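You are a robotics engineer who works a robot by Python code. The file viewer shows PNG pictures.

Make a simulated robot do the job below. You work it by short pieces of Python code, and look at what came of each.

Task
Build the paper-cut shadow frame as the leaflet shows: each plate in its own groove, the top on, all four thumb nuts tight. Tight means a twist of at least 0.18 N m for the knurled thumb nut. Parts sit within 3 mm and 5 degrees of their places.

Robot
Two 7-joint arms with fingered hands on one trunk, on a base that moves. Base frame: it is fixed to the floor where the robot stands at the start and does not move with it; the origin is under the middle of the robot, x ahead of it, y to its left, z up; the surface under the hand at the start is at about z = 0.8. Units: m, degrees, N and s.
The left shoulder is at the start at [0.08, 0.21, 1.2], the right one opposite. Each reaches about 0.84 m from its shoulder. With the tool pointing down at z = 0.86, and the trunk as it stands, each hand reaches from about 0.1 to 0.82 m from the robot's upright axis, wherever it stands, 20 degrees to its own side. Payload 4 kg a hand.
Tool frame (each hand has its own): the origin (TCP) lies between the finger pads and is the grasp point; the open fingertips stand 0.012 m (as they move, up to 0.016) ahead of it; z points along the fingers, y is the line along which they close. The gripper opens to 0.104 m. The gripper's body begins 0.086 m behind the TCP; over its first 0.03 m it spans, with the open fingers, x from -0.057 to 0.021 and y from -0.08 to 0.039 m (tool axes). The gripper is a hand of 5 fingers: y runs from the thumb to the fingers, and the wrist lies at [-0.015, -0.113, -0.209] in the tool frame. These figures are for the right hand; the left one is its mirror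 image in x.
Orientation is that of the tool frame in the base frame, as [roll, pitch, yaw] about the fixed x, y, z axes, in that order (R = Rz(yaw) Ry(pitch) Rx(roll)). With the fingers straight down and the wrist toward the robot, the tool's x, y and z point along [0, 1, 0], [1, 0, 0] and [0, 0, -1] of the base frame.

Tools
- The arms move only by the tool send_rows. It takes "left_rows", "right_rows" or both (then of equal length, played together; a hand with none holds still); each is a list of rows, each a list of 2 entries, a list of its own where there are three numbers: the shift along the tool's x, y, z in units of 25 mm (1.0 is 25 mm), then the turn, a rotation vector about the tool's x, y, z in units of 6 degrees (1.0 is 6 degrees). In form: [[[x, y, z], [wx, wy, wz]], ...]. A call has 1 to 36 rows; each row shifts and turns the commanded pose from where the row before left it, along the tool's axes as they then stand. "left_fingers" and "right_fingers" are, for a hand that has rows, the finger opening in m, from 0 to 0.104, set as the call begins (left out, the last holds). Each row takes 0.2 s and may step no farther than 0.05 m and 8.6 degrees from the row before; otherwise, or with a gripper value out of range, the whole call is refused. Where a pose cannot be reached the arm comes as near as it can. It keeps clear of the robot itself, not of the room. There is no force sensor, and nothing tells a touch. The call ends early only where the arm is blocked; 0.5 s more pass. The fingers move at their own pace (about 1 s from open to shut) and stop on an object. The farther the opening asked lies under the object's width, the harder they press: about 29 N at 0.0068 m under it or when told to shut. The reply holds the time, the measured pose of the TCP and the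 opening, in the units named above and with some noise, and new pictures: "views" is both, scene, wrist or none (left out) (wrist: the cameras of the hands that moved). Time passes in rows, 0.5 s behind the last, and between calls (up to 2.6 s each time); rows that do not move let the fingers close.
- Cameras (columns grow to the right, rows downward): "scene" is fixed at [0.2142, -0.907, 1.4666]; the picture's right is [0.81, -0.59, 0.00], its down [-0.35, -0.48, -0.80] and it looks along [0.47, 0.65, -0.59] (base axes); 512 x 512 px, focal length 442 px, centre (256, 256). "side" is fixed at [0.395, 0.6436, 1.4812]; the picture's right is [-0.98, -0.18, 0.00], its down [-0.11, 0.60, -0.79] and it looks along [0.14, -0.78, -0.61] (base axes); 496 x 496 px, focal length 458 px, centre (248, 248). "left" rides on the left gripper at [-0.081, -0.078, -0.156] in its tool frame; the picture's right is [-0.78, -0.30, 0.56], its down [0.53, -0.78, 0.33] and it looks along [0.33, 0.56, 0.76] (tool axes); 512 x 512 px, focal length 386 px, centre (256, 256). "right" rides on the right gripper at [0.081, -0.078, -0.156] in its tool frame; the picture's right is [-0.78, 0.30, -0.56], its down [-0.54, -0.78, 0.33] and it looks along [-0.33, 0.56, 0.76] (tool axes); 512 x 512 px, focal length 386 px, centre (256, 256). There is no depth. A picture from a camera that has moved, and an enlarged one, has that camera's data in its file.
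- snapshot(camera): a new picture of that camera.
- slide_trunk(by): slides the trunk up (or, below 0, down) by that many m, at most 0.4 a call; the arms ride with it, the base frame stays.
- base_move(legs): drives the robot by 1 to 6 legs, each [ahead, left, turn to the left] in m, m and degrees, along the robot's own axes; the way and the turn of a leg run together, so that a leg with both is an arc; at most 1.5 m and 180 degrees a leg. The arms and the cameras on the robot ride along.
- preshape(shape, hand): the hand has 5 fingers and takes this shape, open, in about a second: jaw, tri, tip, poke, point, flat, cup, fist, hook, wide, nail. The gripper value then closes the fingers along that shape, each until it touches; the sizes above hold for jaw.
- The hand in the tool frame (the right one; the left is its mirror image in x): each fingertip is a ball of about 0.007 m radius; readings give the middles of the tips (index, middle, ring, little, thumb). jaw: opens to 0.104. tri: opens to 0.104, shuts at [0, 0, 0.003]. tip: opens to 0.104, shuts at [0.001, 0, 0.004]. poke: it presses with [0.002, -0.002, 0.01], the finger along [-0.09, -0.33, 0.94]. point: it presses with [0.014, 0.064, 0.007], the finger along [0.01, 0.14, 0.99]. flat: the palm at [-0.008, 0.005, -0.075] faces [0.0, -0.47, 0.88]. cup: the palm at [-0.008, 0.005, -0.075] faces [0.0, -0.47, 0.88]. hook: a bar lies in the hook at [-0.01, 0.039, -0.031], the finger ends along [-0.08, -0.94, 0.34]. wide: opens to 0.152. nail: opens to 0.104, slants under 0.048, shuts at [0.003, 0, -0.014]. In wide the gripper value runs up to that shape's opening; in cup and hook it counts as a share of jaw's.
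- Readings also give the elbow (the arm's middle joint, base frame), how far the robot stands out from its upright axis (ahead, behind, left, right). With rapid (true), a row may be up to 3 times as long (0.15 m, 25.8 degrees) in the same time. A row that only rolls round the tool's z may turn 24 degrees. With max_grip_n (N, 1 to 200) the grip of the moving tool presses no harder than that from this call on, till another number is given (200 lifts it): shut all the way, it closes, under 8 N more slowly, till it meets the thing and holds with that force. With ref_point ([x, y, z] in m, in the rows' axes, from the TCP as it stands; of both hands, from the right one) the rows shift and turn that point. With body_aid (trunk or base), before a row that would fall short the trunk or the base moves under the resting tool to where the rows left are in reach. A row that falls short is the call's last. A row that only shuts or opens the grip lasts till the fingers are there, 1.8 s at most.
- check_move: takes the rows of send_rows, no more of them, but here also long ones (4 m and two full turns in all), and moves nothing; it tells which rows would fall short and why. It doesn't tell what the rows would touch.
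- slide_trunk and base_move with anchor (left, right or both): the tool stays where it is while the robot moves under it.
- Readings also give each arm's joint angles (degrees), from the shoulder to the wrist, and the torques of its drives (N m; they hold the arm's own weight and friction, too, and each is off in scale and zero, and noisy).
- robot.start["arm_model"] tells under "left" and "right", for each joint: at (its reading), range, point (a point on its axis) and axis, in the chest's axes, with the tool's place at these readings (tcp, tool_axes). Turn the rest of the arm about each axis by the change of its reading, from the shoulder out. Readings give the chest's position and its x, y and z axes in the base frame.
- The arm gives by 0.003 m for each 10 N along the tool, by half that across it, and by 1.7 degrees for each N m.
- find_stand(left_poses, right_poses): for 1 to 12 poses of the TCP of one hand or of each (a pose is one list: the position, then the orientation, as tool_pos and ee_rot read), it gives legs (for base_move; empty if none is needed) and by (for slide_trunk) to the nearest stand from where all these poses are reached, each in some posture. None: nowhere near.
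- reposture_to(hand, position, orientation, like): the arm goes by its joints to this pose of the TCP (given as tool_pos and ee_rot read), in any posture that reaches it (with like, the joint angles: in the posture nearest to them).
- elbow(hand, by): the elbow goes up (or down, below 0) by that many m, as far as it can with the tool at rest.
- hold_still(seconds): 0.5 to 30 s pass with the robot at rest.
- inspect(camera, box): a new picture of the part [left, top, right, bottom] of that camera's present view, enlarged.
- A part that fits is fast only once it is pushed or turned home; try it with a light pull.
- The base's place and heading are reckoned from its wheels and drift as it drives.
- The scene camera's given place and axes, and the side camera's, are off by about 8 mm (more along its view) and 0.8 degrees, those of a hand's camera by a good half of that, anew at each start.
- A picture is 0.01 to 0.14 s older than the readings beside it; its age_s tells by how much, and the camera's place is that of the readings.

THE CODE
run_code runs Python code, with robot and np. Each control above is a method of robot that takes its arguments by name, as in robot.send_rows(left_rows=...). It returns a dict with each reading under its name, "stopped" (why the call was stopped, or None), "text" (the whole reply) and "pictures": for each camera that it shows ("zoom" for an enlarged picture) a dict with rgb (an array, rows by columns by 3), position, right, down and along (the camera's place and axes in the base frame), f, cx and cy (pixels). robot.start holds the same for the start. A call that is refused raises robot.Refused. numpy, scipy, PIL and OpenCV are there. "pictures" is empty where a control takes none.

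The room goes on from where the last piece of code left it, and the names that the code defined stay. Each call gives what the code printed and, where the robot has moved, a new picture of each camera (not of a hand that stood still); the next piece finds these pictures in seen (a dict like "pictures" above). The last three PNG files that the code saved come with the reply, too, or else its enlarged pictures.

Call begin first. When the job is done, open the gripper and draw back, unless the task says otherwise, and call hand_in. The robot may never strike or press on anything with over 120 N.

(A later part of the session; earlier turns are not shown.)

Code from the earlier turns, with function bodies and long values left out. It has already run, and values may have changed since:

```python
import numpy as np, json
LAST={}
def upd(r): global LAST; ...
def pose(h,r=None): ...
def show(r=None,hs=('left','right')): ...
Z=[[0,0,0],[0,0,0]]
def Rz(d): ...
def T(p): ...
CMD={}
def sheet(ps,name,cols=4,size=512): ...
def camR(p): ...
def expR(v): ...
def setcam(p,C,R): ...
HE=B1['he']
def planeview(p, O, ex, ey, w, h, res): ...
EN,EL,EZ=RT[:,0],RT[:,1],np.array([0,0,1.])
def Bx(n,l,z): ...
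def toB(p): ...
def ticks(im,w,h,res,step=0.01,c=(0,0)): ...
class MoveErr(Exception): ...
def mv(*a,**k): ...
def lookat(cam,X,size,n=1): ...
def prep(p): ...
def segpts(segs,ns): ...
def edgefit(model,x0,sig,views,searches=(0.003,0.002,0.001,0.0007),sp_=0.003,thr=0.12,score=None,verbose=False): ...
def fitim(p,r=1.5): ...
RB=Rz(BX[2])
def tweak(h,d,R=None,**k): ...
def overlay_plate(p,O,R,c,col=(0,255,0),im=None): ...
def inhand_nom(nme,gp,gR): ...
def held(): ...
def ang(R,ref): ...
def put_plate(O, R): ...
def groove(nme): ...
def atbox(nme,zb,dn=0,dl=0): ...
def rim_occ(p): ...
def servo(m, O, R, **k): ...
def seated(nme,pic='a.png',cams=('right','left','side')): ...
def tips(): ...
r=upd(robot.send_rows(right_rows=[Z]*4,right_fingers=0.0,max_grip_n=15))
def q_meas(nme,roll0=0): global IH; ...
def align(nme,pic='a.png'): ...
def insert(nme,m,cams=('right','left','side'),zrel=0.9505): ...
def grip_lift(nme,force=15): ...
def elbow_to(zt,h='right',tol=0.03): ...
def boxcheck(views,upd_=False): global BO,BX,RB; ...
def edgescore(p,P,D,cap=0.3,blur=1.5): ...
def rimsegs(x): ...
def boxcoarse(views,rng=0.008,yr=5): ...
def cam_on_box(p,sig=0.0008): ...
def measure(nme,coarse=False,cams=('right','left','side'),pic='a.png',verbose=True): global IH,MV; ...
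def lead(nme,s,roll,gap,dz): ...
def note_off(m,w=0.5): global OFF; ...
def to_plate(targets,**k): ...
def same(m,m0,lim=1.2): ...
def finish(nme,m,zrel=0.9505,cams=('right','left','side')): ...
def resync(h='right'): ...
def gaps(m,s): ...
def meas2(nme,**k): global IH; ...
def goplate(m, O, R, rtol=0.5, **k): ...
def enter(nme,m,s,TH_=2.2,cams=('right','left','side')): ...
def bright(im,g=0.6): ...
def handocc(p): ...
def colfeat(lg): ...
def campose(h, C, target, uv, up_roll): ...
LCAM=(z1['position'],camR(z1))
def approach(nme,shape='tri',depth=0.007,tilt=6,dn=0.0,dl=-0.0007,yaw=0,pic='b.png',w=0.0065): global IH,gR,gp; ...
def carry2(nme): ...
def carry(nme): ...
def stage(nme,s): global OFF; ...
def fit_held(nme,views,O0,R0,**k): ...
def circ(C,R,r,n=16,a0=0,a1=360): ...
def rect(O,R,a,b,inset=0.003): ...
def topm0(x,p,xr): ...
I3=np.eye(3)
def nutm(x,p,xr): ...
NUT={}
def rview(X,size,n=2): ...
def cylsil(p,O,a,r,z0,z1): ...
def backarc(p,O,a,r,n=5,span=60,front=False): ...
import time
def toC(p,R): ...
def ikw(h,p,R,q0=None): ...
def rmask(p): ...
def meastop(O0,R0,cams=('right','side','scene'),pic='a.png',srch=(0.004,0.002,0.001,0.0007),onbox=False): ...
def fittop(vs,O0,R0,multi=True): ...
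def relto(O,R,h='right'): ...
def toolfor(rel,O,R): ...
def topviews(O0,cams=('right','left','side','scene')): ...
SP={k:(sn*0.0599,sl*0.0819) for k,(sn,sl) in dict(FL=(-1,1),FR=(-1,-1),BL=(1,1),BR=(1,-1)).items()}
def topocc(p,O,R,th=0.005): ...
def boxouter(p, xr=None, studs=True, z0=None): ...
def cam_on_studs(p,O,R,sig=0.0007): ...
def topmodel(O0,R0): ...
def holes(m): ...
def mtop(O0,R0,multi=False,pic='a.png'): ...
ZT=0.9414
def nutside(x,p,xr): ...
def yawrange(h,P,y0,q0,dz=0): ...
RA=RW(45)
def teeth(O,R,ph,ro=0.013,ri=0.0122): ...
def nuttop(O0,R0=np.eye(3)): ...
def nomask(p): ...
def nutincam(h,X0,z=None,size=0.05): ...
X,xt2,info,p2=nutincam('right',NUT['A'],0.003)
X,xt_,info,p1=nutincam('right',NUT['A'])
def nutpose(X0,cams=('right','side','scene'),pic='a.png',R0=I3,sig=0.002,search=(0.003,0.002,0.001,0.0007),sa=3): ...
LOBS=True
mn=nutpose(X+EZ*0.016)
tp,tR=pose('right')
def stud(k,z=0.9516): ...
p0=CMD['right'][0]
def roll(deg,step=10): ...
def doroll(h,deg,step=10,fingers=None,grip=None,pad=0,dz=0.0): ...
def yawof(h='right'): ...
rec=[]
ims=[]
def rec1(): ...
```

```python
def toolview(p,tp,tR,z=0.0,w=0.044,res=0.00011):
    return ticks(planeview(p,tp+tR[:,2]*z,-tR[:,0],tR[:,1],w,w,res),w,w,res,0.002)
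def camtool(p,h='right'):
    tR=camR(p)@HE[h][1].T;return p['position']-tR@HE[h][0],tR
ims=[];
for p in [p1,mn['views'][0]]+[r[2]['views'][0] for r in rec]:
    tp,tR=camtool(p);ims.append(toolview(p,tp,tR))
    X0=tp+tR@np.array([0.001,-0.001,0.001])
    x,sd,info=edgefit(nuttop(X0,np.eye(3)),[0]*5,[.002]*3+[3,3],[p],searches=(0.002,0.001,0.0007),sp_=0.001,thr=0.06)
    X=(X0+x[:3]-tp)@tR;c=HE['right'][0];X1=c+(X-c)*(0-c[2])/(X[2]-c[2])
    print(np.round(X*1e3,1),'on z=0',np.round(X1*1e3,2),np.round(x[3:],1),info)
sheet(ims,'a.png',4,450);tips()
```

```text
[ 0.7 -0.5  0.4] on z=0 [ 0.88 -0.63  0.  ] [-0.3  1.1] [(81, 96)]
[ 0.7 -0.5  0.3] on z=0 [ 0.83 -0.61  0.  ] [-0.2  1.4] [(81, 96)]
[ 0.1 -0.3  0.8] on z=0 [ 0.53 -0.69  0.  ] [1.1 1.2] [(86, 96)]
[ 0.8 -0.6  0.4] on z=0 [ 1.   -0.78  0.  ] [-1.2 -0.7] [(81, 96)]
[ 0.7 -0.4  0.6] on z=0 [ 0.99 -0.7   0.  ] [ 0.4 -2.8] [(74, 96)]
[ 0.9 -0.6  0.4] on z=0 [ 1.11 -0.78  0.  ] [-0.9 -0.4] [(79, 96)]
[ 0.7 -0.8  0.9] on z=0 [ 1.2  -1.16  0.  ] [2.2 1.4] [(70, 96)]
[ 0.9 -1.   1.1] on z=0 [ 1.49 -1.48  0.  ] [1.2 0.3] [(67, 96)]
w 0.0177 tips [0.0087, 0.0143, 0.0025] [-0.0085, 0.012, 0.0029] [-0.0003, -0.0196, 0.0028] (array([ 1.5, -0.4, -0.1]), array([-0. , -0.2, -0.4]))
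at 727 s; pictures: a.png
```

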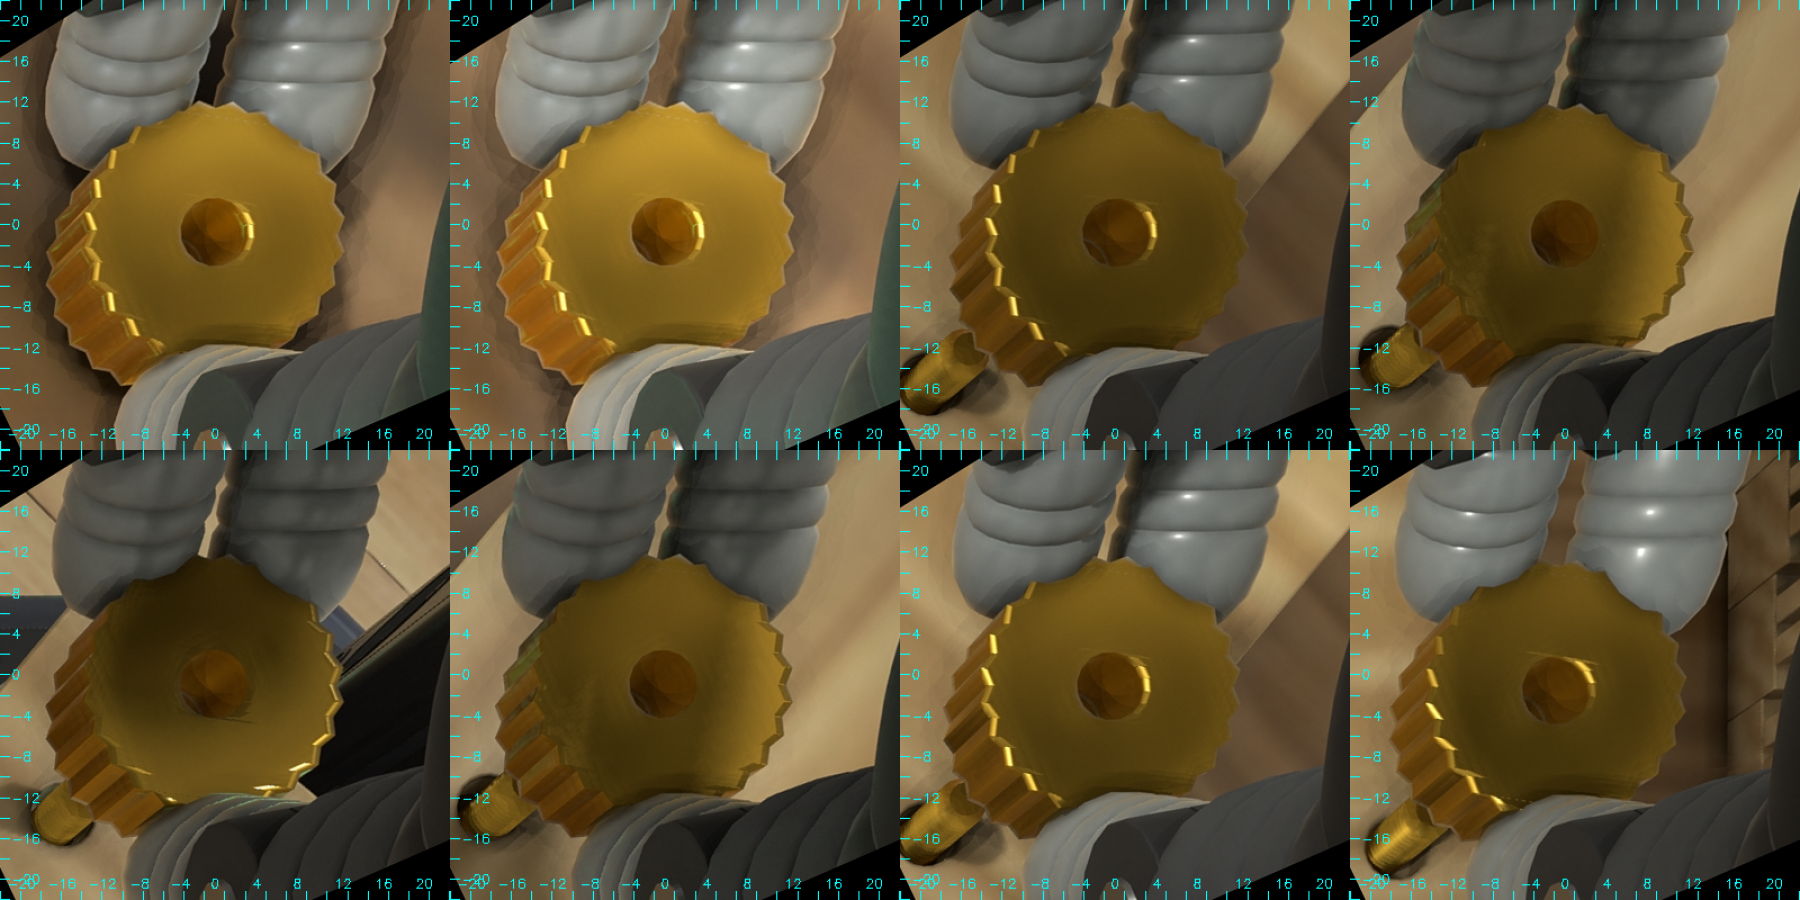

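```python
NH=0.0135
def nutrel(k,X0=None,cams=('right','left','side'),pic='a.png',h='right',sa=2):
    tp,tR=pose(h)
    m=nutpose(tp+tR@np.array([0.001,-0.001,0.001]) if X0 is None else X0,cams=cams,pic=pic,sa=sa)
    b=toB(m['O'])-np.r_[SP[k],ZT+NH]
    print('yaw %.0f'%yawof(h),'nut-seat',np.round(b*1e3,1),'n',np.round(np.degrees(T(m['R'][:,2])[:2]),1),'inhand',np.round((m['O']-tp)@tR*1e3,1),[i[0] for i in m['info']],'tcp',np.round((toB(tp)-np.r_[SP[k],ZT+NH])*1e3,1),'tq',LAST[h+'_joint torques'][4:],'w',LAST[h+'_gripper_width'])
    m['b']=b;return m
doroll('right',-220,14)
tweak('right',RB@np.array([-0.0006,0.0004,0])-EZ*0.0145,step=0.005,pad=1);tips()
mn=nutrel('FR')
```

```text
w 0.0177 tips [0.0087, 0.0143, 0.0025] [-0.0085, 0.012, 0.0029] [-0.0003, -0.0196, 0.0028] (array([ 1.9, -0.5, -0.1]), array([-0.09, -0.2 , -0.5 ]))
yaw -140 nut-seat [ 2.7 -0.9 14. ] n [-1.2 -1.7] inhand [ 1.3 -0.9  1.5] [63, 52, 51] tcp [ 1.3 -0.3 15.5] tq [0.51, -0.64, 0.02] w 0.0177
at 731 s; pictures: scene, right, side, a.png
```

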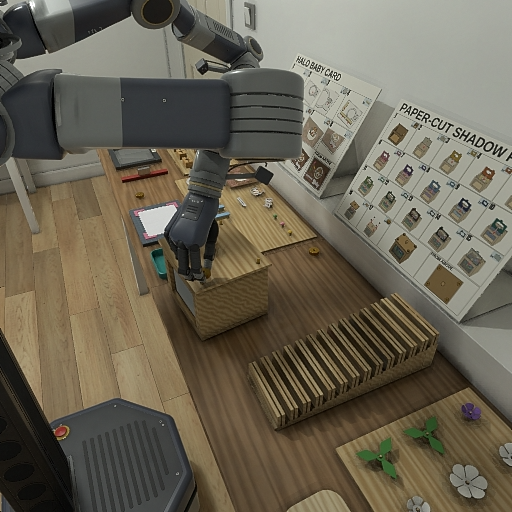

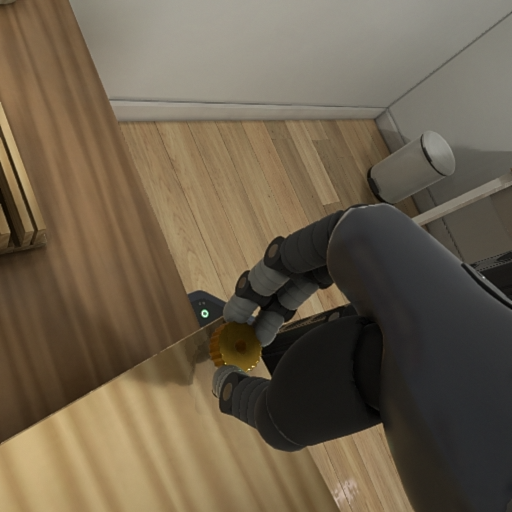

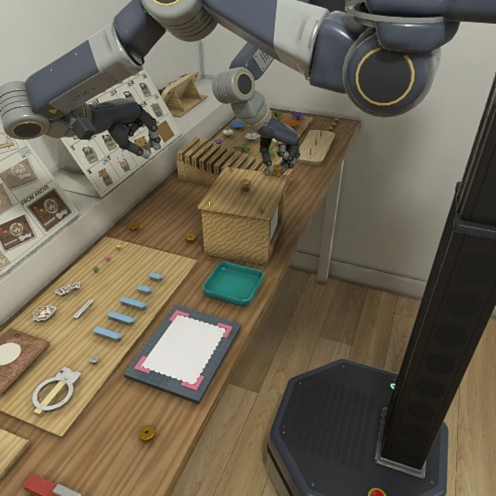

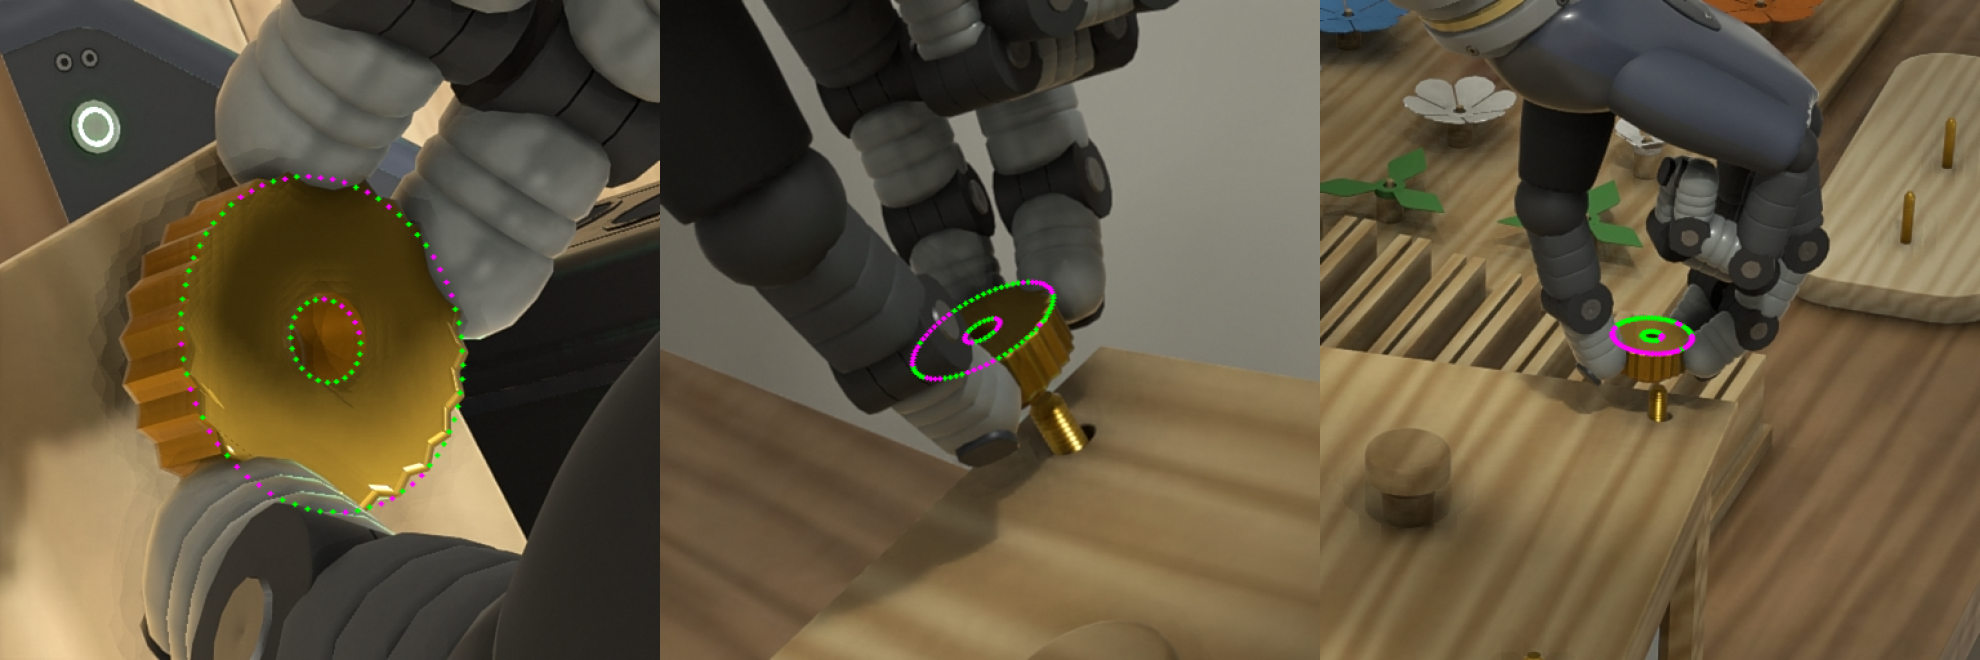

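```python
def reg_stud(p,k,ztop=0.949,sig=0.0008):
    O=stud(k,0);S=cylsil(p,O,EZ,0.00295,ZT+0.001,ztop)
    x,sd,info=edgefit(lambda x,q,xr:[(a+x,b+x) for a,b in S],[0,0,0],[sig,sig,1e-5],[p],searches=(0.0015,0.0008),sp_=0.0007)
    ok=info[0][0]>=0.6*info[0][1]
    if ok: setcam(p,p['position']-x,camR(p))
    return p['cam'],np.round(x@RB*1e3,1)[:2],info[0],ok
def nutrel(k,X0=None,cams=('right','left','side'),pic='a.png',h='right',sa=2,reg=True):
    tp,tR=pose(h);X0=tp+tR@np.array([0.001*(1 if h=='right' else -1),-0.001,0.001]) if X0 is None else X0
    vs=[];rg=[]
    for c in cams:
        p=nomask(lookat(c,X0-EZ*0.006,0.055,1))
        if c=='left' and LOBS: setcam(p,*LCAM)
        if reg and c!=h: rg.append(reg_stud(p,k,min(0.949,X0[2]-NH-0.006)))
        vs.append(p)
    if rg: print(rg)
    x,sd,info=edgefit(nuttop(X0),[0]*5,[.002]*3+[sa]*2,vs,searches=(0.003,0.002,0.001,0.0007),sp_=0.001,thr=0.06)
    if pic: sheet([fitim(p) for p in vs],pic,len(vs),min(660,2000//len(vs)))
    m=dict(O=X0+x[:3],R=expR(np.radians([x[3],x[4],0])),info=info,views=vs,x=x)
    b=toB(m['O'])-np.r_[SP[k],ZT+NH]
    print('yaw %.0f'%yawof(h),'nut-seat',np.round(b*1e3,1),'n',np.round(np.degrees(T(m['R'][:,2])[:2]),1),'inhand',np.round((m['O']-tp)@tR*1e3,1),[i[0] for i in m['info']],'tcp',np.round((toB(tp)-np.r_[SP[k],ZT+NH])*1e3,1),'tq',LAST[h+'_joint torques'][4:],'w',LAST[h+'_gripper_width'])
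    m['b']=b;return m
mn=nutrel('FR',pic=None)
b=mn['b']
tweak('right',RB@np.array([-b[0],-b[1],-0.0025]),step=0.002,pad=1);tips()
mn=nutrel('FR')
```

```text
[('left', array([ 0.5, -0.3]), (17, 18), True), ('side', array([0.3, 0.1]), (9, 18), False)]
yaw -140 nut-seat [ 2.6 -0.9 14. ] n [-1.6 -1.3] inhand [ 1.2 -0.7  1.5] [70, 58, 47] tcp [ 1.3 -0.3 15.5] tq [0.51, -0.64, 0.02] w 0.0177
w 0.0177 tips [0.0087, 0.0143, 0.0025] [-0.0085, 0.012, 0.0029] [-0.0003, -0.0196, 0.0028] (array([ 1.1, -0.6,  0.6]), array([-0.09, -0.2 , -0.5 ]))
[('left', array([ 0.5, -0.3]), (13, 16), True), ('side', array([-0.6, -0.1]), (5, 16), False)]
yaw -140 nut-seat [ 0.2  0.5 12.2] n [-3.3 -0.3] inhand [ 1.5 -1.8  1.5] [56, 50, 40] tcp [-2.1  0.7 13.7] tq [0.6, -0.7, -0.02] w 0.0177
at 732 s; pictures: scene, side, a.png
```

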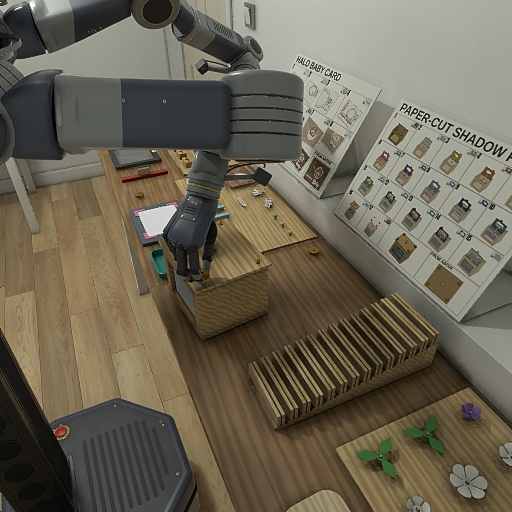

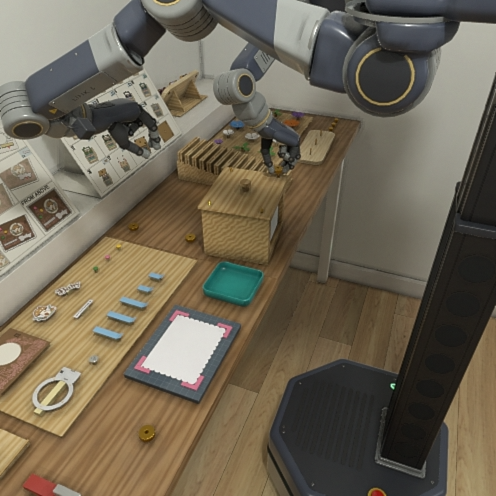

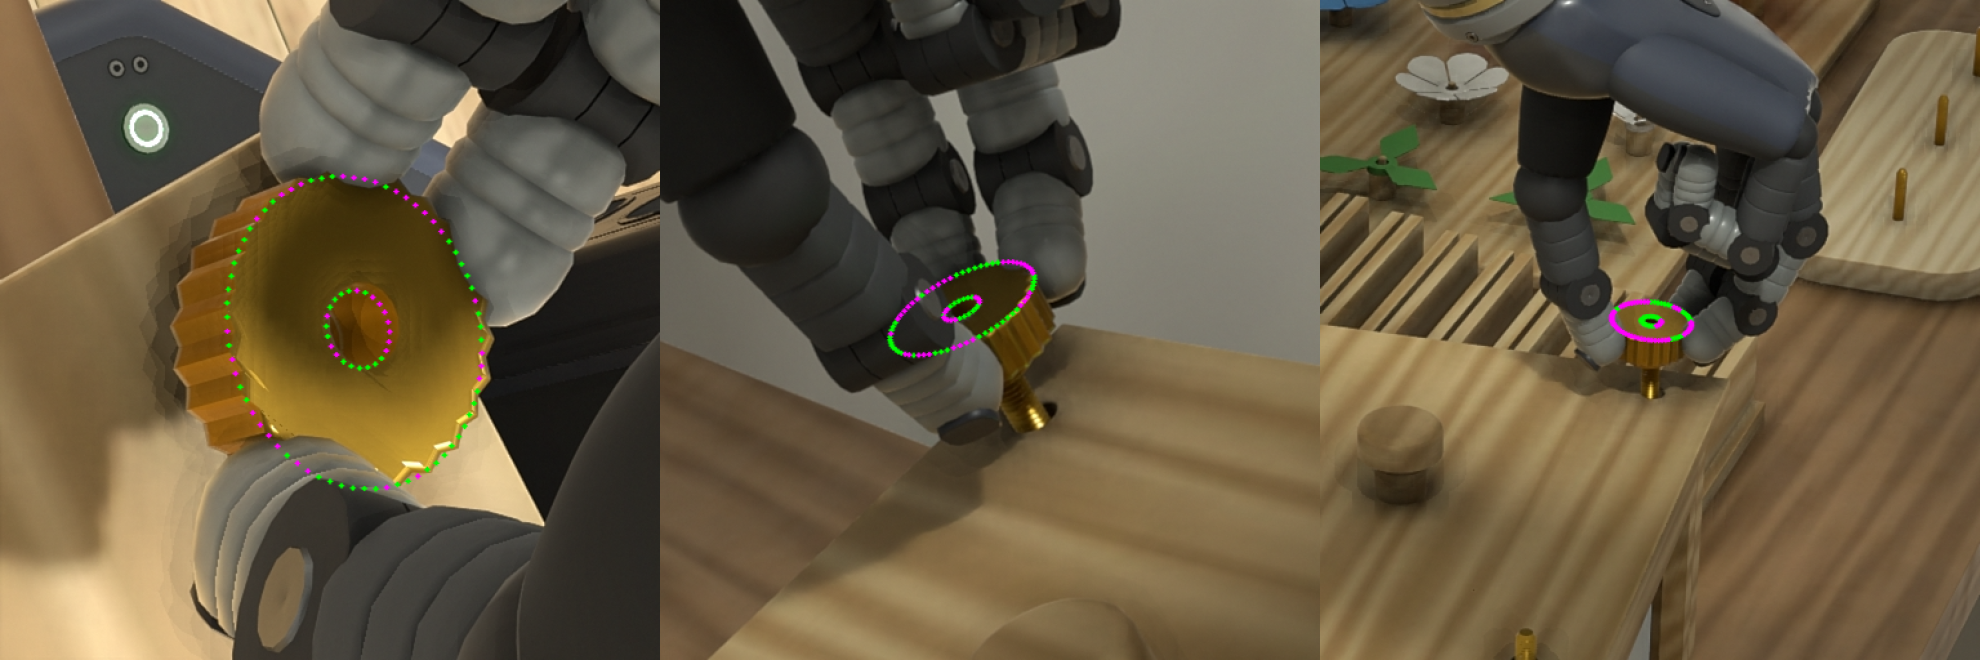

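```python
for i in range(3):
    tweak('right',-EZ*0.002,step=0.002,pad=0);tips()
    mn=nutrel('FR',reg=False);print(LAST['right_joint torques'])
```

```text
w 0.0177 tips [0.0087, 0.0143, 0.0025] [-0.0085, 0.012, 0.0029] [-0.0003, -0.0196, 0.0028] (array([ 0.8,  0.2, -0.6]), array([-0.08, -0.06, -0.5 ]))
yaw -140 nut-seat [0.4 0.5 9.8] n [-0.9 -1.6] inhand [ 2.3 -1.8  0.7] [48, 47, 42] tcp [-2.4  1.4 10.5] tq [0.43, -0.54, -0.02] w 0.0177
[-0.21, 11.3, 3.01, 0.99, 0.43, -0.54, -0.02]
w 0.0177 tips [0.0087, 0.0143, 0.0025] [-0.0085, 0.012, 0.0029] [-0.0003, -0.0196, 0.0028] (array([ 1.2, -1. , -0.6]), array([-0.01, -0.14, -0.5 ]))
yaw -140 nut-seat [-0.2 -0.6  7.8] n [-2.3 -1. ] inhand [ 1.7 -1.1  0.7] [56, 47, 46] tcp [-2.1  0.2  8.5] tq [0.41, -0.59, 0.0] w 0.0177
[-0.59, 11.26, 3.37, 0.87, 0.41, -0.59, 0.0]
w 0.0177 tips [0.0087, 0.0143, 0.0025] [-0.0085, 0.012, 0.0029] [-0.0003, -0.0196, 0.0028] (array([ 0.9,  0.1, -0.5]), array([-0.15, -0.13, -0.5 ]))
yaw -140 nut-seat [-0.1  1.1  6.4] n [-1.3 -0.8] inhand [ 1.5 -1.7  0.2] [69, 39, 48] tcp [-2.3  1.4  6.6] tq [0.39, -0.44, -0.05] w 0.0177
[-0.22, 11.09, 3.41, 0.84, 0.39, -0.44, -0.05]
at 734 s; pictures: scene, right, side, a.png
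```

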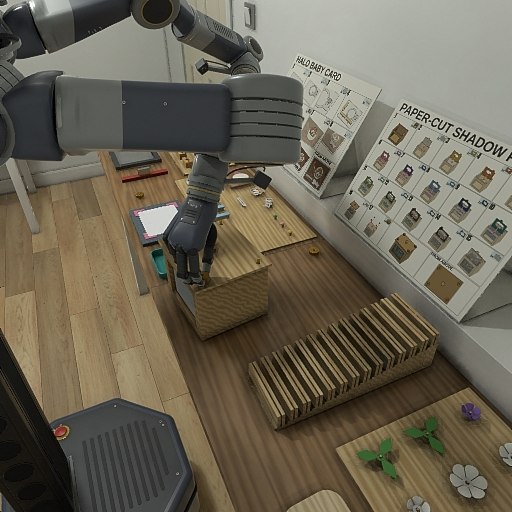

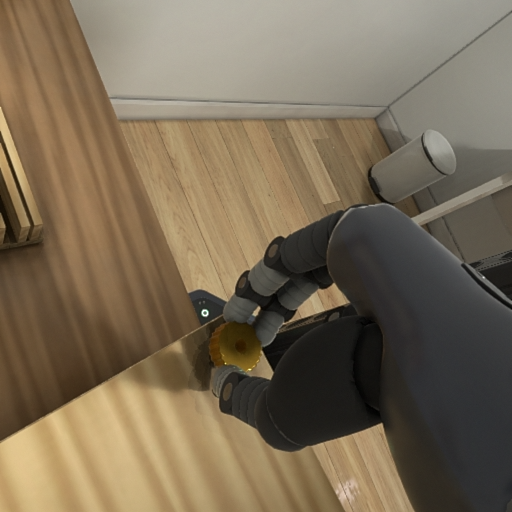

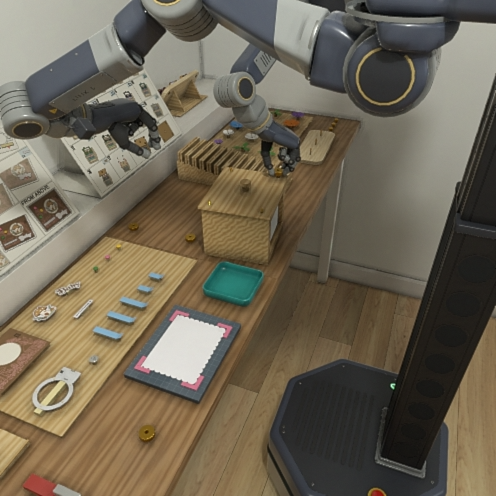

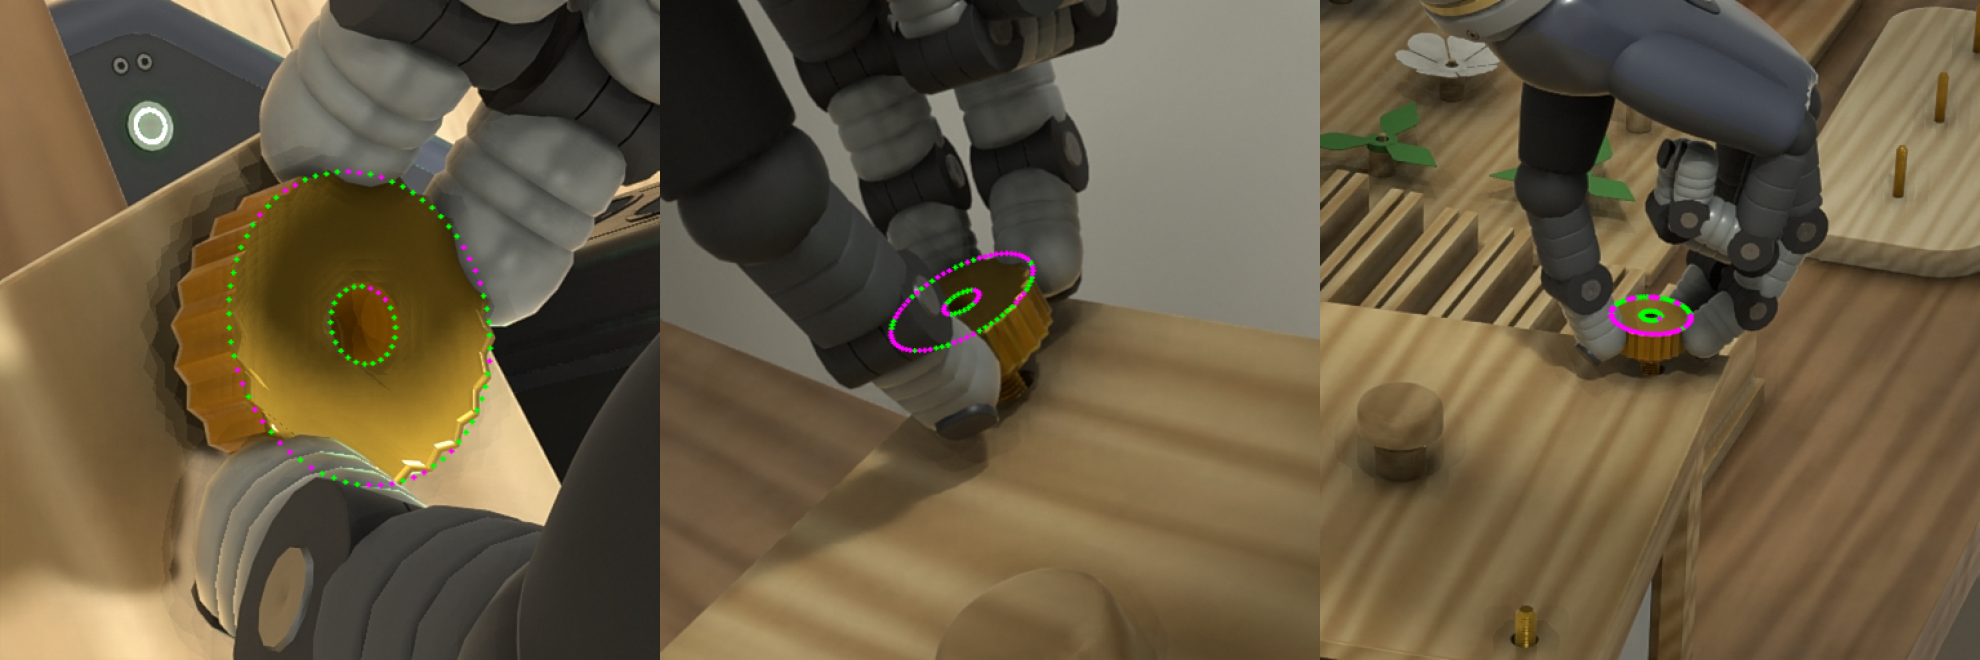

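```python
for i in range(2):
    tweak('right',-EZ*0.0015,step=0.002,pad=0);tips()
    mn=nutrel('FR',reg=False);print(LAST['right_joint torques'])
```

```text
w 0.0177 tips [0.0087, 0.0143, 0.0025] [-0.0085, 0.012, 0.0029] [-0.0003, -0.0196, 0.0028] (array([ 0. ,  0.4, -1.3]), array([-0.09, -0.2 , -0.5 ]))
yaw -140 nut-seat [-0.4  0.6  4.2] n [-3.4 -0.2] inhand [ 2.4 -1.6  0.1] [57, 47, 44] tcp [-3.1  1.7  4.3] tq [0.37, -0.29, 0.03] w 0.0177
[-0.65, 11.13, 3.75, 0.81, 0.37, -0.29, 0.03]
w 0.0177 tips [0.0084, 0.0142, 0.0029] [-0.0085, 0.012, 0.0029] [-0.0005, -0.0182, 0.0036] (array([ 0.7, -0.2, -0.7]), array([-0.15, -0.13, -0.5 ]))
yaw -140 nut-seat [-0.5 -0.   2.8] n [-1.2 -0.4] inhand [ 2.  -1.1  0.6] [62, 46, 44] tcp [-2.6  1.   3.4] tq [0.36, -0.12, -0.09] w 0.0177
[-0.4, 11.73, 3.98, 1.08, 0.36, -0.12, -0.09]
at 735 s; pictures: scene, right, side, a.png
```

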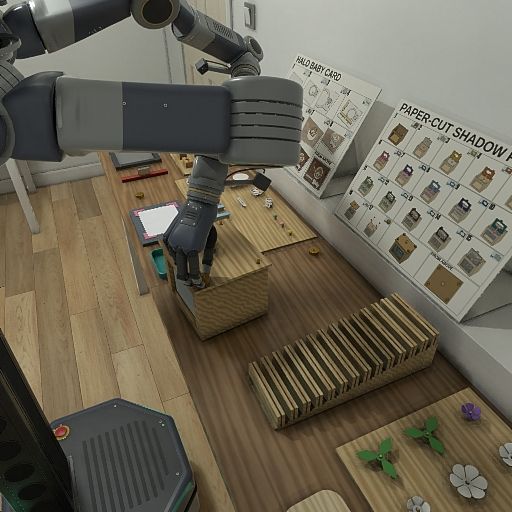

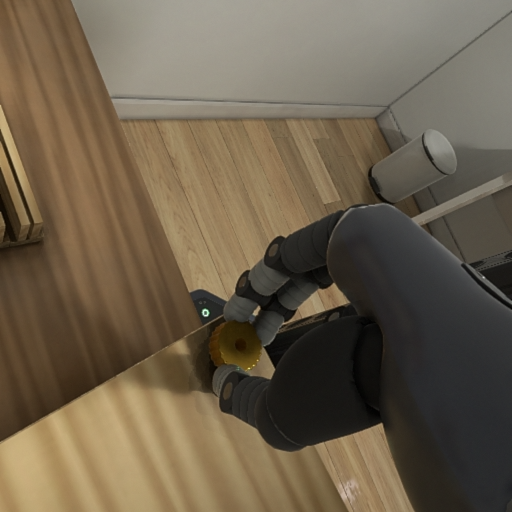

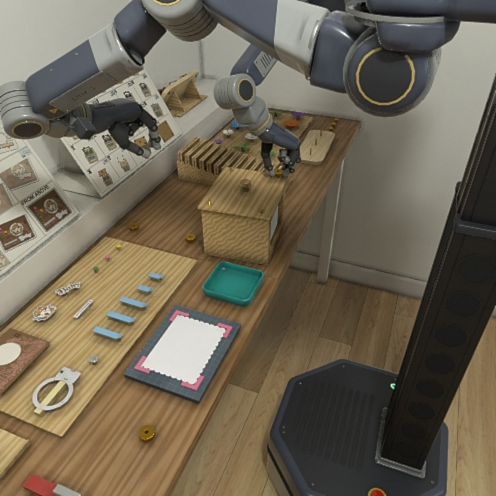

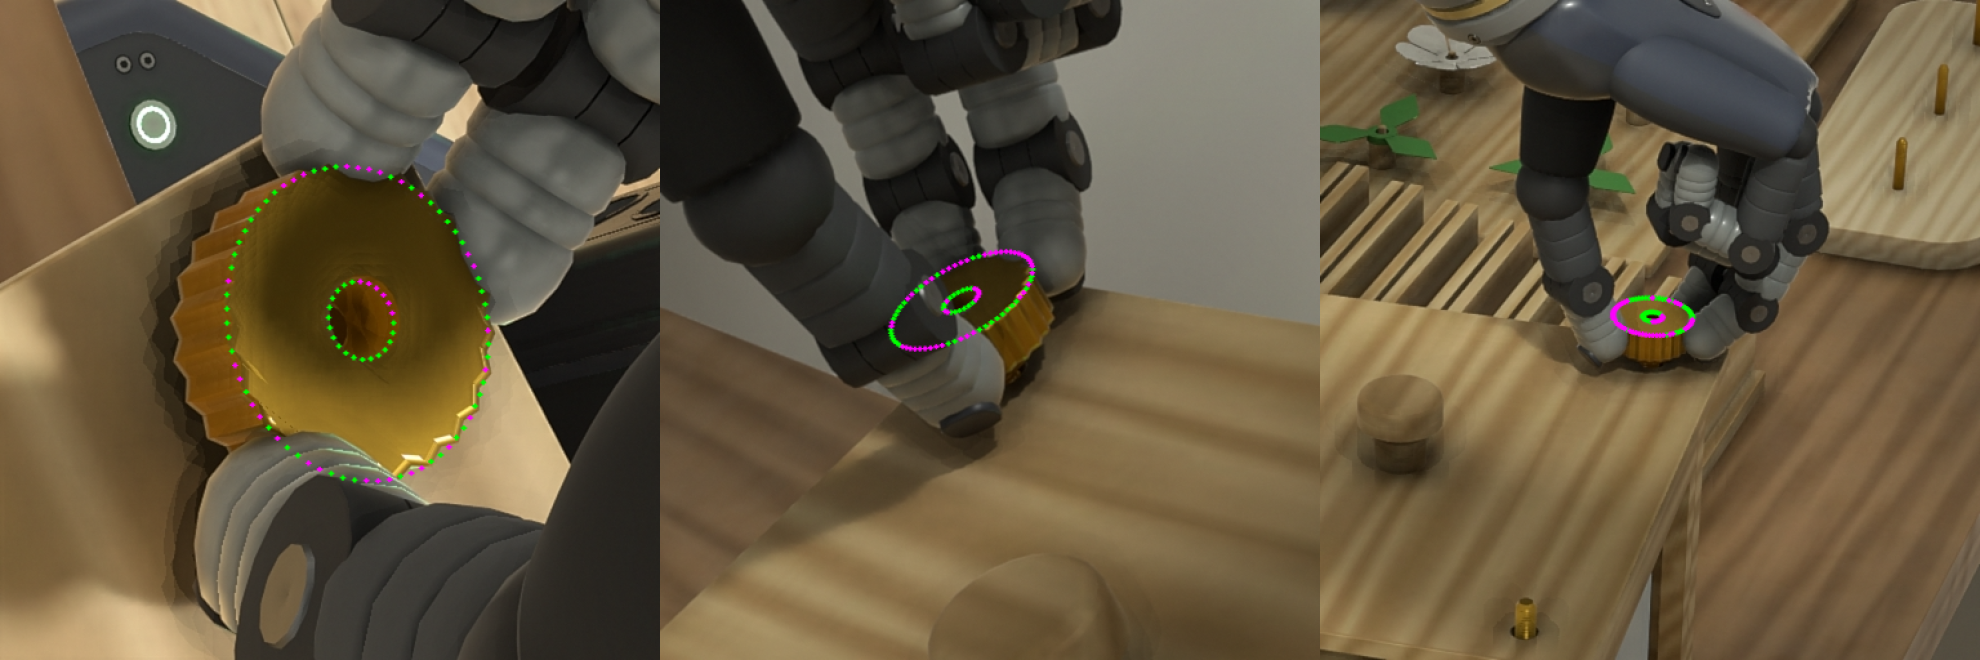

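```python
upd(robot.send_rows(right_rows=[Z]*2,right_fingers=0.036));tips();print(LAST['right_joint torques'])
def seatX(k,h=0.0): return stud(k,ZT+NH+h)
mn=nutrel('FR',seatX('FR',0.002),reg=False)
```

```text
w 0.0358 tips [0.0083, 0.0257, 0.0037] [-0.0081, 0.0253, 0.0039] [0.0003, -0.0261, 0.0033] (array([ 0.1, -0.9, -0.9]), array([-0.09, -0.2 , -0.5 ]))
[0.15, 11.53, 3.36, 1.35, 0.57, -0.64, 0.02]
yaw -140 nut-seat [-0.1 -1.2  2.3] n [0.2 1.2] inhand [ 3.1 -1.6  0.9] [43, 68, 72] tcp [-3.2  0.5  3.2] tq [0.57, -0.64, 0.02] w 0.0358
at 737 s; pictures: scene, right, side, a.png
```

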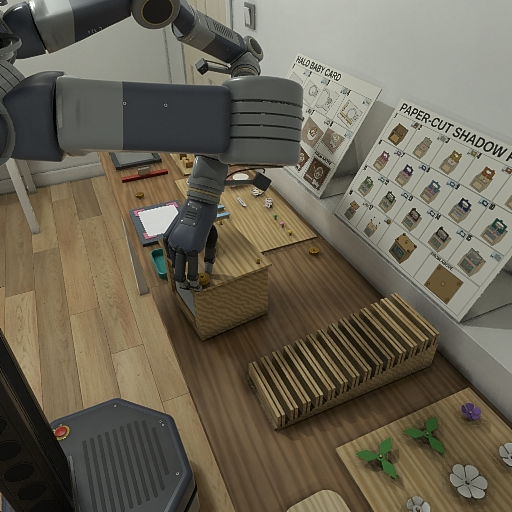

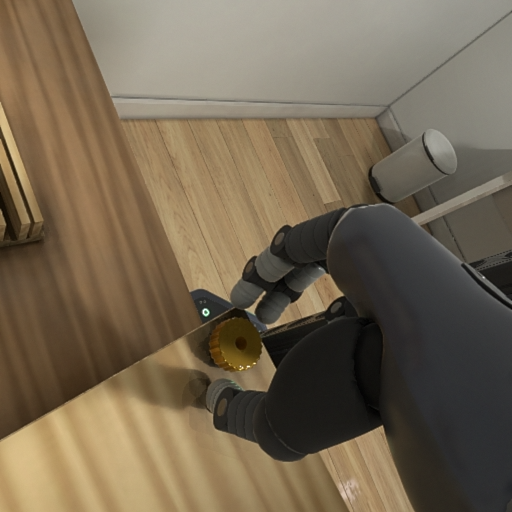

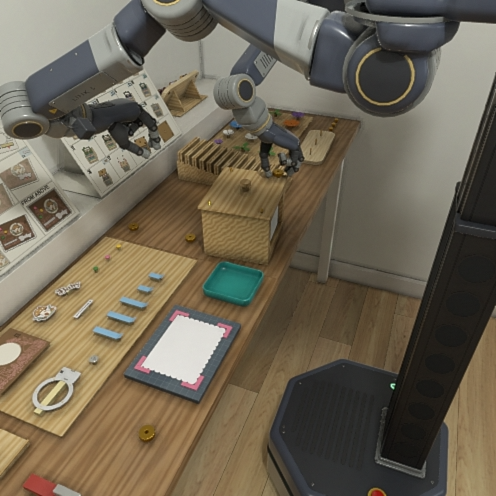

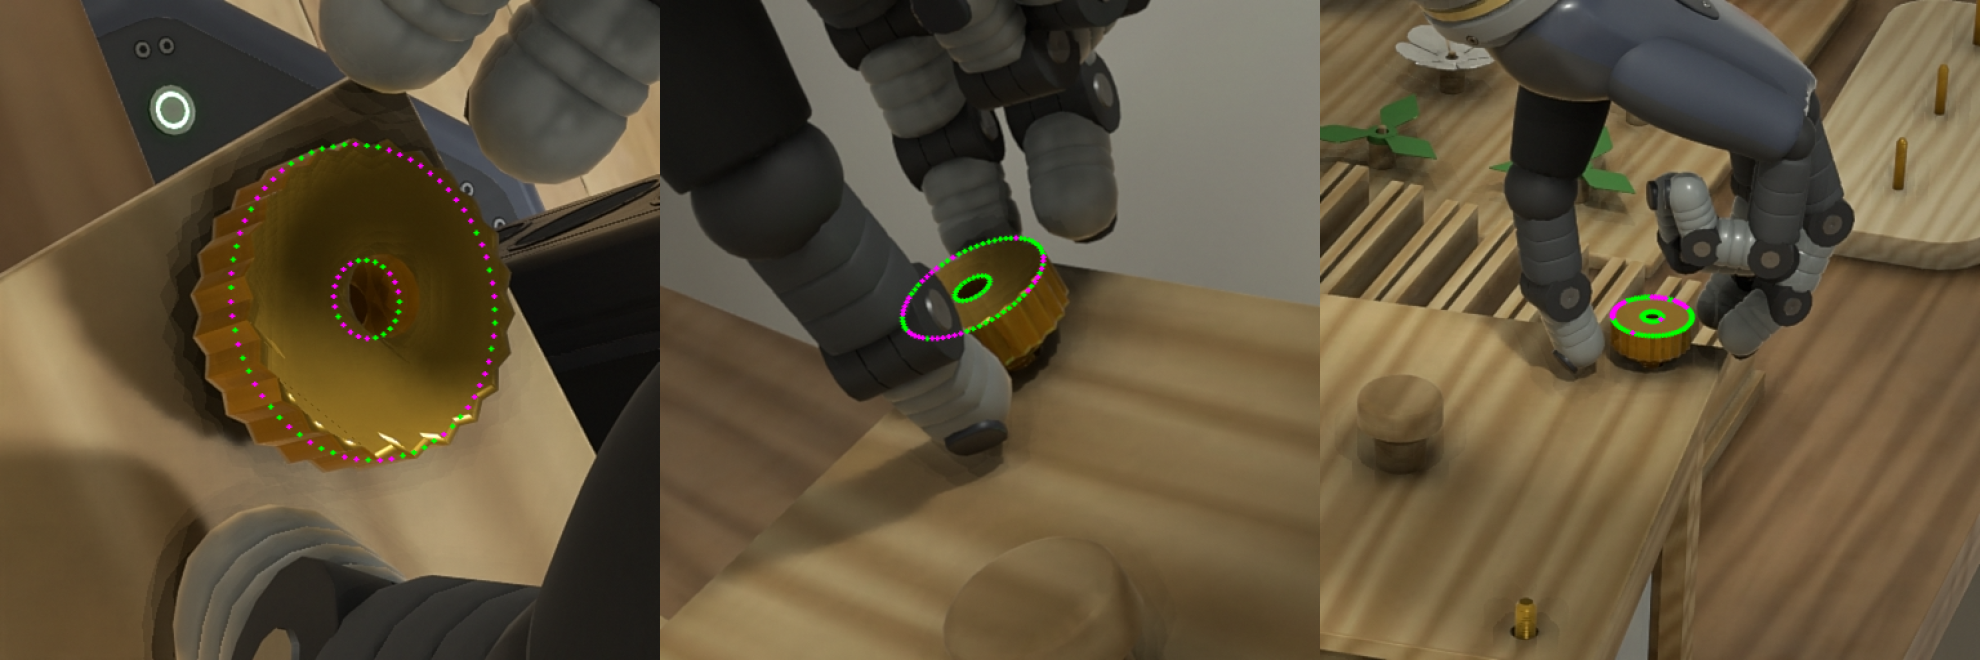

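```python
def toothmodel(O0,free=False):
    def f(x,p,xr):
        O=O0+x[:3];ro,ri,hk=(x[4],x[5],x[6]) if free else TP
        S=teeth(O,I3,x[3],ro,ri);Sr=teeth(O0+xr[:3],I3,xr[3],0.013,0.0122)
        d=p['position']-O0;d[2]=0;d/=np.linalg.norm(d)
        c=[((a+b)/2-O0-xr[:3])@d/0.0126 for a,b in Sr]
        Sb=teeth(O-EZ*hk,I3,x[3],ro,ri)
        return [s for s,cc in zip(S,c)]+[s for s,cc in zip(Sb,c) if cc>0.45]+circ(O-EZ*0.0002,I3,0.0033,12)
    return f
TP=(0.013,0.0122,0.0095)
def fitteeth(p,X0,sz=0.0003,free=False,rad=0.003):
    best=None
    # coarse: score on a grid
    prep(p)
    g=np.arange(-rad,rad+1e-9,0.0005)
    mdl=toothmodel(X0)
    for ph in np.arange(0,15,2.5):
        S=mdl(np.r_[0,0,0,ph],p,np.r_[0,0,0,ph]);P,D=segpts(S,[2]*len(S))
        for dx in g:
            for dy in g:
                s=edgescore(p,P+[dx,dy,0],D,cap=0.12,blur=2.0)
                if best is None or s>best[0]: best=(s,dx,dy,ph)
    X1=X0+[best[1],best[2],0]
    x,sd,info=edgefit(toothmodel(X1,free),[0,0,0,best[3]]+(list(TP) if free else []),[.001,.001,sz,3]+([.0005]*3 if free else []),[p],searches=(0.0007,0.0005,0.0004),sp_=0.001,thr=0.05)
    return X1+x[:3],x[3:],info[0]
t0=time.time()
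X,r,info=fitteeth(p0,NUT['A'],free=True);print(X-NUT['A'],r,info,time.time()-t0)
pr=mn['views'][0]
X2,r2,info=fitteeth(pr,seatX('FR',0.0023),free=True);print(toB(X2)-toB(seatX('FR')),r2,info)
sheet([fitim(p0),fitim(pr)],'a.png',2,900)
```

```text
Traceback (most recent call last):
  File "code130", line 27, in <module>
    X,r,info=fitteeth(p0,NUT['A'],free=True);print(X-NUT['A'],r,info,time.time()-t0)
             ~~~~~~~~^^^^^^^^^^^^^^^^^^^^^^^
  File "code130", line 14, in fitteeth
    prep(p)
    ~~~~^^^
  File "code24", line 5, in prep
    im=np.asarray(p['rgb']).astype(np.float32);p['lg']=cv2.GaussianBlur(np.sqrt(im+4),(0,0),0.7)
                  ~^^^^^^^
IndexError: only integers, slices (`:`), ellipsis (`...`), numpy.newaxis (`None`) and integer or boolean arrays are valid indices
at 737 s; pictures: none, as the robot has not moved
```

```python
t0=time.time()
pa=p2
X,r,info=fitteeth(pa,NUT['A'],free=True);print(X-NUT['A'],r,info,time.time()-t0)
pr=mn['views'][0]
X2,r2,info=fitteeth(pr,seatX('FR',0.0023),free=True);print(toB(X2)-toB(seatX('FR')),r2,info)
sheet([fitim(pa),fitim(pr)],'a.png',2,900)
```

```text
[-0.0011  0.0005 -0.    ] [-0.3672  0.013   0.0122  0.0092] (146, 152) 0.9921433925628662
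[-0.0017 -0.0007  0.0023] [5.1068 0.0129 0.0121 0.0093] (151, 154)
at 737 s; pictures: a.png
```

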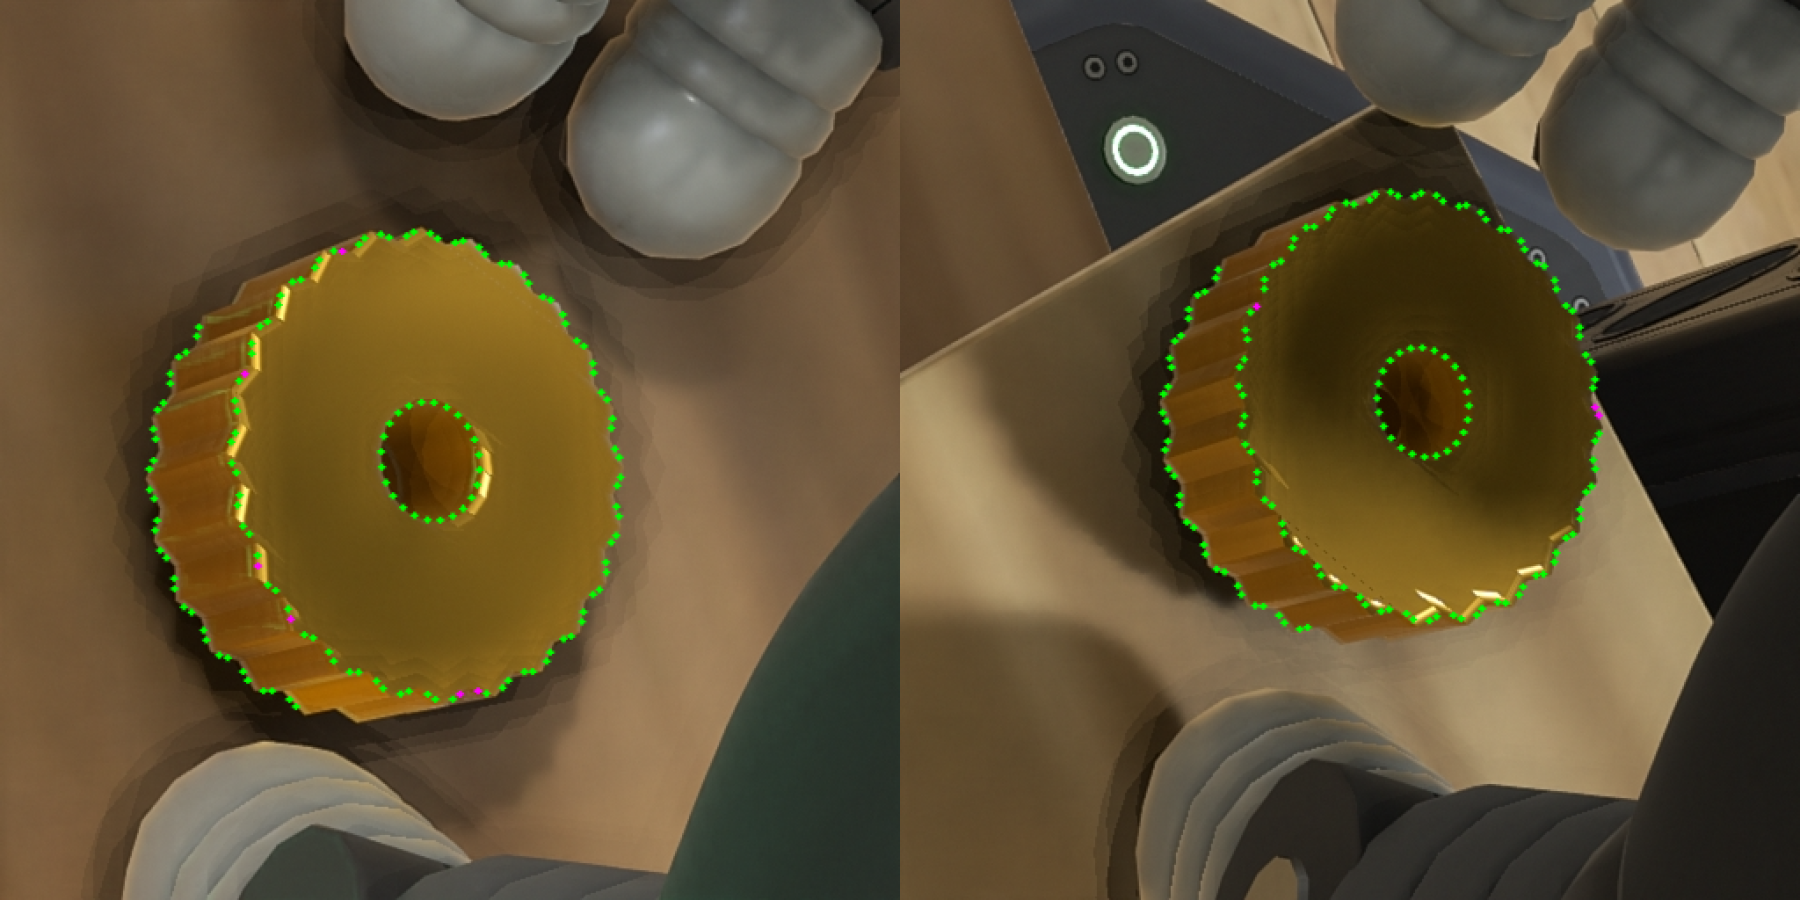

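```python
TP=(0.013,0.0122,0.0092)
def nutnow(k,hgt,h='right',sz=0.0003,rad=0.003,verbose=True):
    # nut in the tool frame from the hand camera (its height hgt above the seat taken as known)
    X0=seatX(k,hgt);p=nomask(lookat(h,X0-EZ*0.003,0.045,1));X,r,info=fitteeth(p,X0,sz,rad=rad)
    tp,tR=camtool(p,h);it=(X-tp)@tR
    d=dict(p=p,X=X,ph=r[0]%15,it=it,off=X-tp,info=info)
    if verbose: print('yaw %.0f'%yawof(h),'nut in tool',np.round(it*1e3,1),'box',np.round((X-tp)@RB*1e3,1)[:2],'phase %.1f'%d['ph'],info,'tq',LAST[h+'_joint torques'],'w',LAST[h+'_gripper_width'])
    return d
d=nutnow('FR',0.0023)
tweak('right',np.r_[d['off'][:2],-0.001],step=0.002,pad=1)
d=nutnow('FR',0.0023);ims=[fitim(d['p'])]
upd(robot.send_rows(right_rows=[Z]*5,right_fingers=0.0,max_grip_n=8));tips()
d=nutnow('FR',0.0023);ims.append(fitim(d['p']))
for i in range(2):
    doroll('right',45,9,dz=0.0001);tips()
    d=nutnow('FR',0.0022);ims.append(fitim(d['p']))
sheet(ims,'a.png',4,500)
```

```text
yaw -140 nut in tool [ 2.2 -0.2  0.4] box [ 1.4 -1.8] phase 5.2 (152, 154) tq [0.15, 11.53, 3.36, 1.35, 0.57, -0.64, 0.02] w 0.0358
yaw -140 nut in tool [-0.8  0.3  0.6] box [-0.7  0.5] phase 5.0 (151, 154) tq [0.22, 11.05, 2.85, 1.15, 0.48, -0.68, -0.09] w 0.0358
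w 0.0175 tips [0.0092, 0.0146, 0.0039] [-0.0094, 0.0143, 0.0042] [-0.0009, -0.0189, 0.0032] (array([ 1.9, -0.4,  0.9]), array([-0.01, -0.14, -0.5 ]))
yaw -140 nut in tool [-1.2  0.3  0.7] box [-0.9  0.9] phase 4.9 (148, 154) tq [0.46, 12.06, 2.97, 1.11, 0.16, -1.0, 0.08] w 0.0175
w 0.0174 tips [0.0092, 0.0146, 0.0039] [-0.0082, 0.0153, 0.0043] [-0.0009, -0.0189, 0.0032] (array([ 1.5, -0.1,  0.9]), array([-0.02, -0.2 , -0.4 ]))
yaw 175 nut in tool [-1.2  0.6  0.8] box [-0.3  1.3] phase 8.5 (147, 154) tq [1.0, 11.81, 2.94, 0.31, 0.09, -0.56, 0.0] w 0.0174
w 0.0175 tips [0.0092, 0.0146, 0.0039] [-0.0088, 0.0145, 0.0039] [0.0004, -0.0182, 0.0031] (array([1.9, 0.2, 0.8]), array([ 0.06, -0.08, -0.6 ]))
yaw 129 nut in tool [-0.7  0.8  0.5] box [0.1 1. ] phase 5.4 (140, 154) tq [0.91, 10.87, 3.73, 1.1, 0.42, -0.31, -0.07] w 0.0175
at 743 s; pictures: scene, right, side, a.png
```

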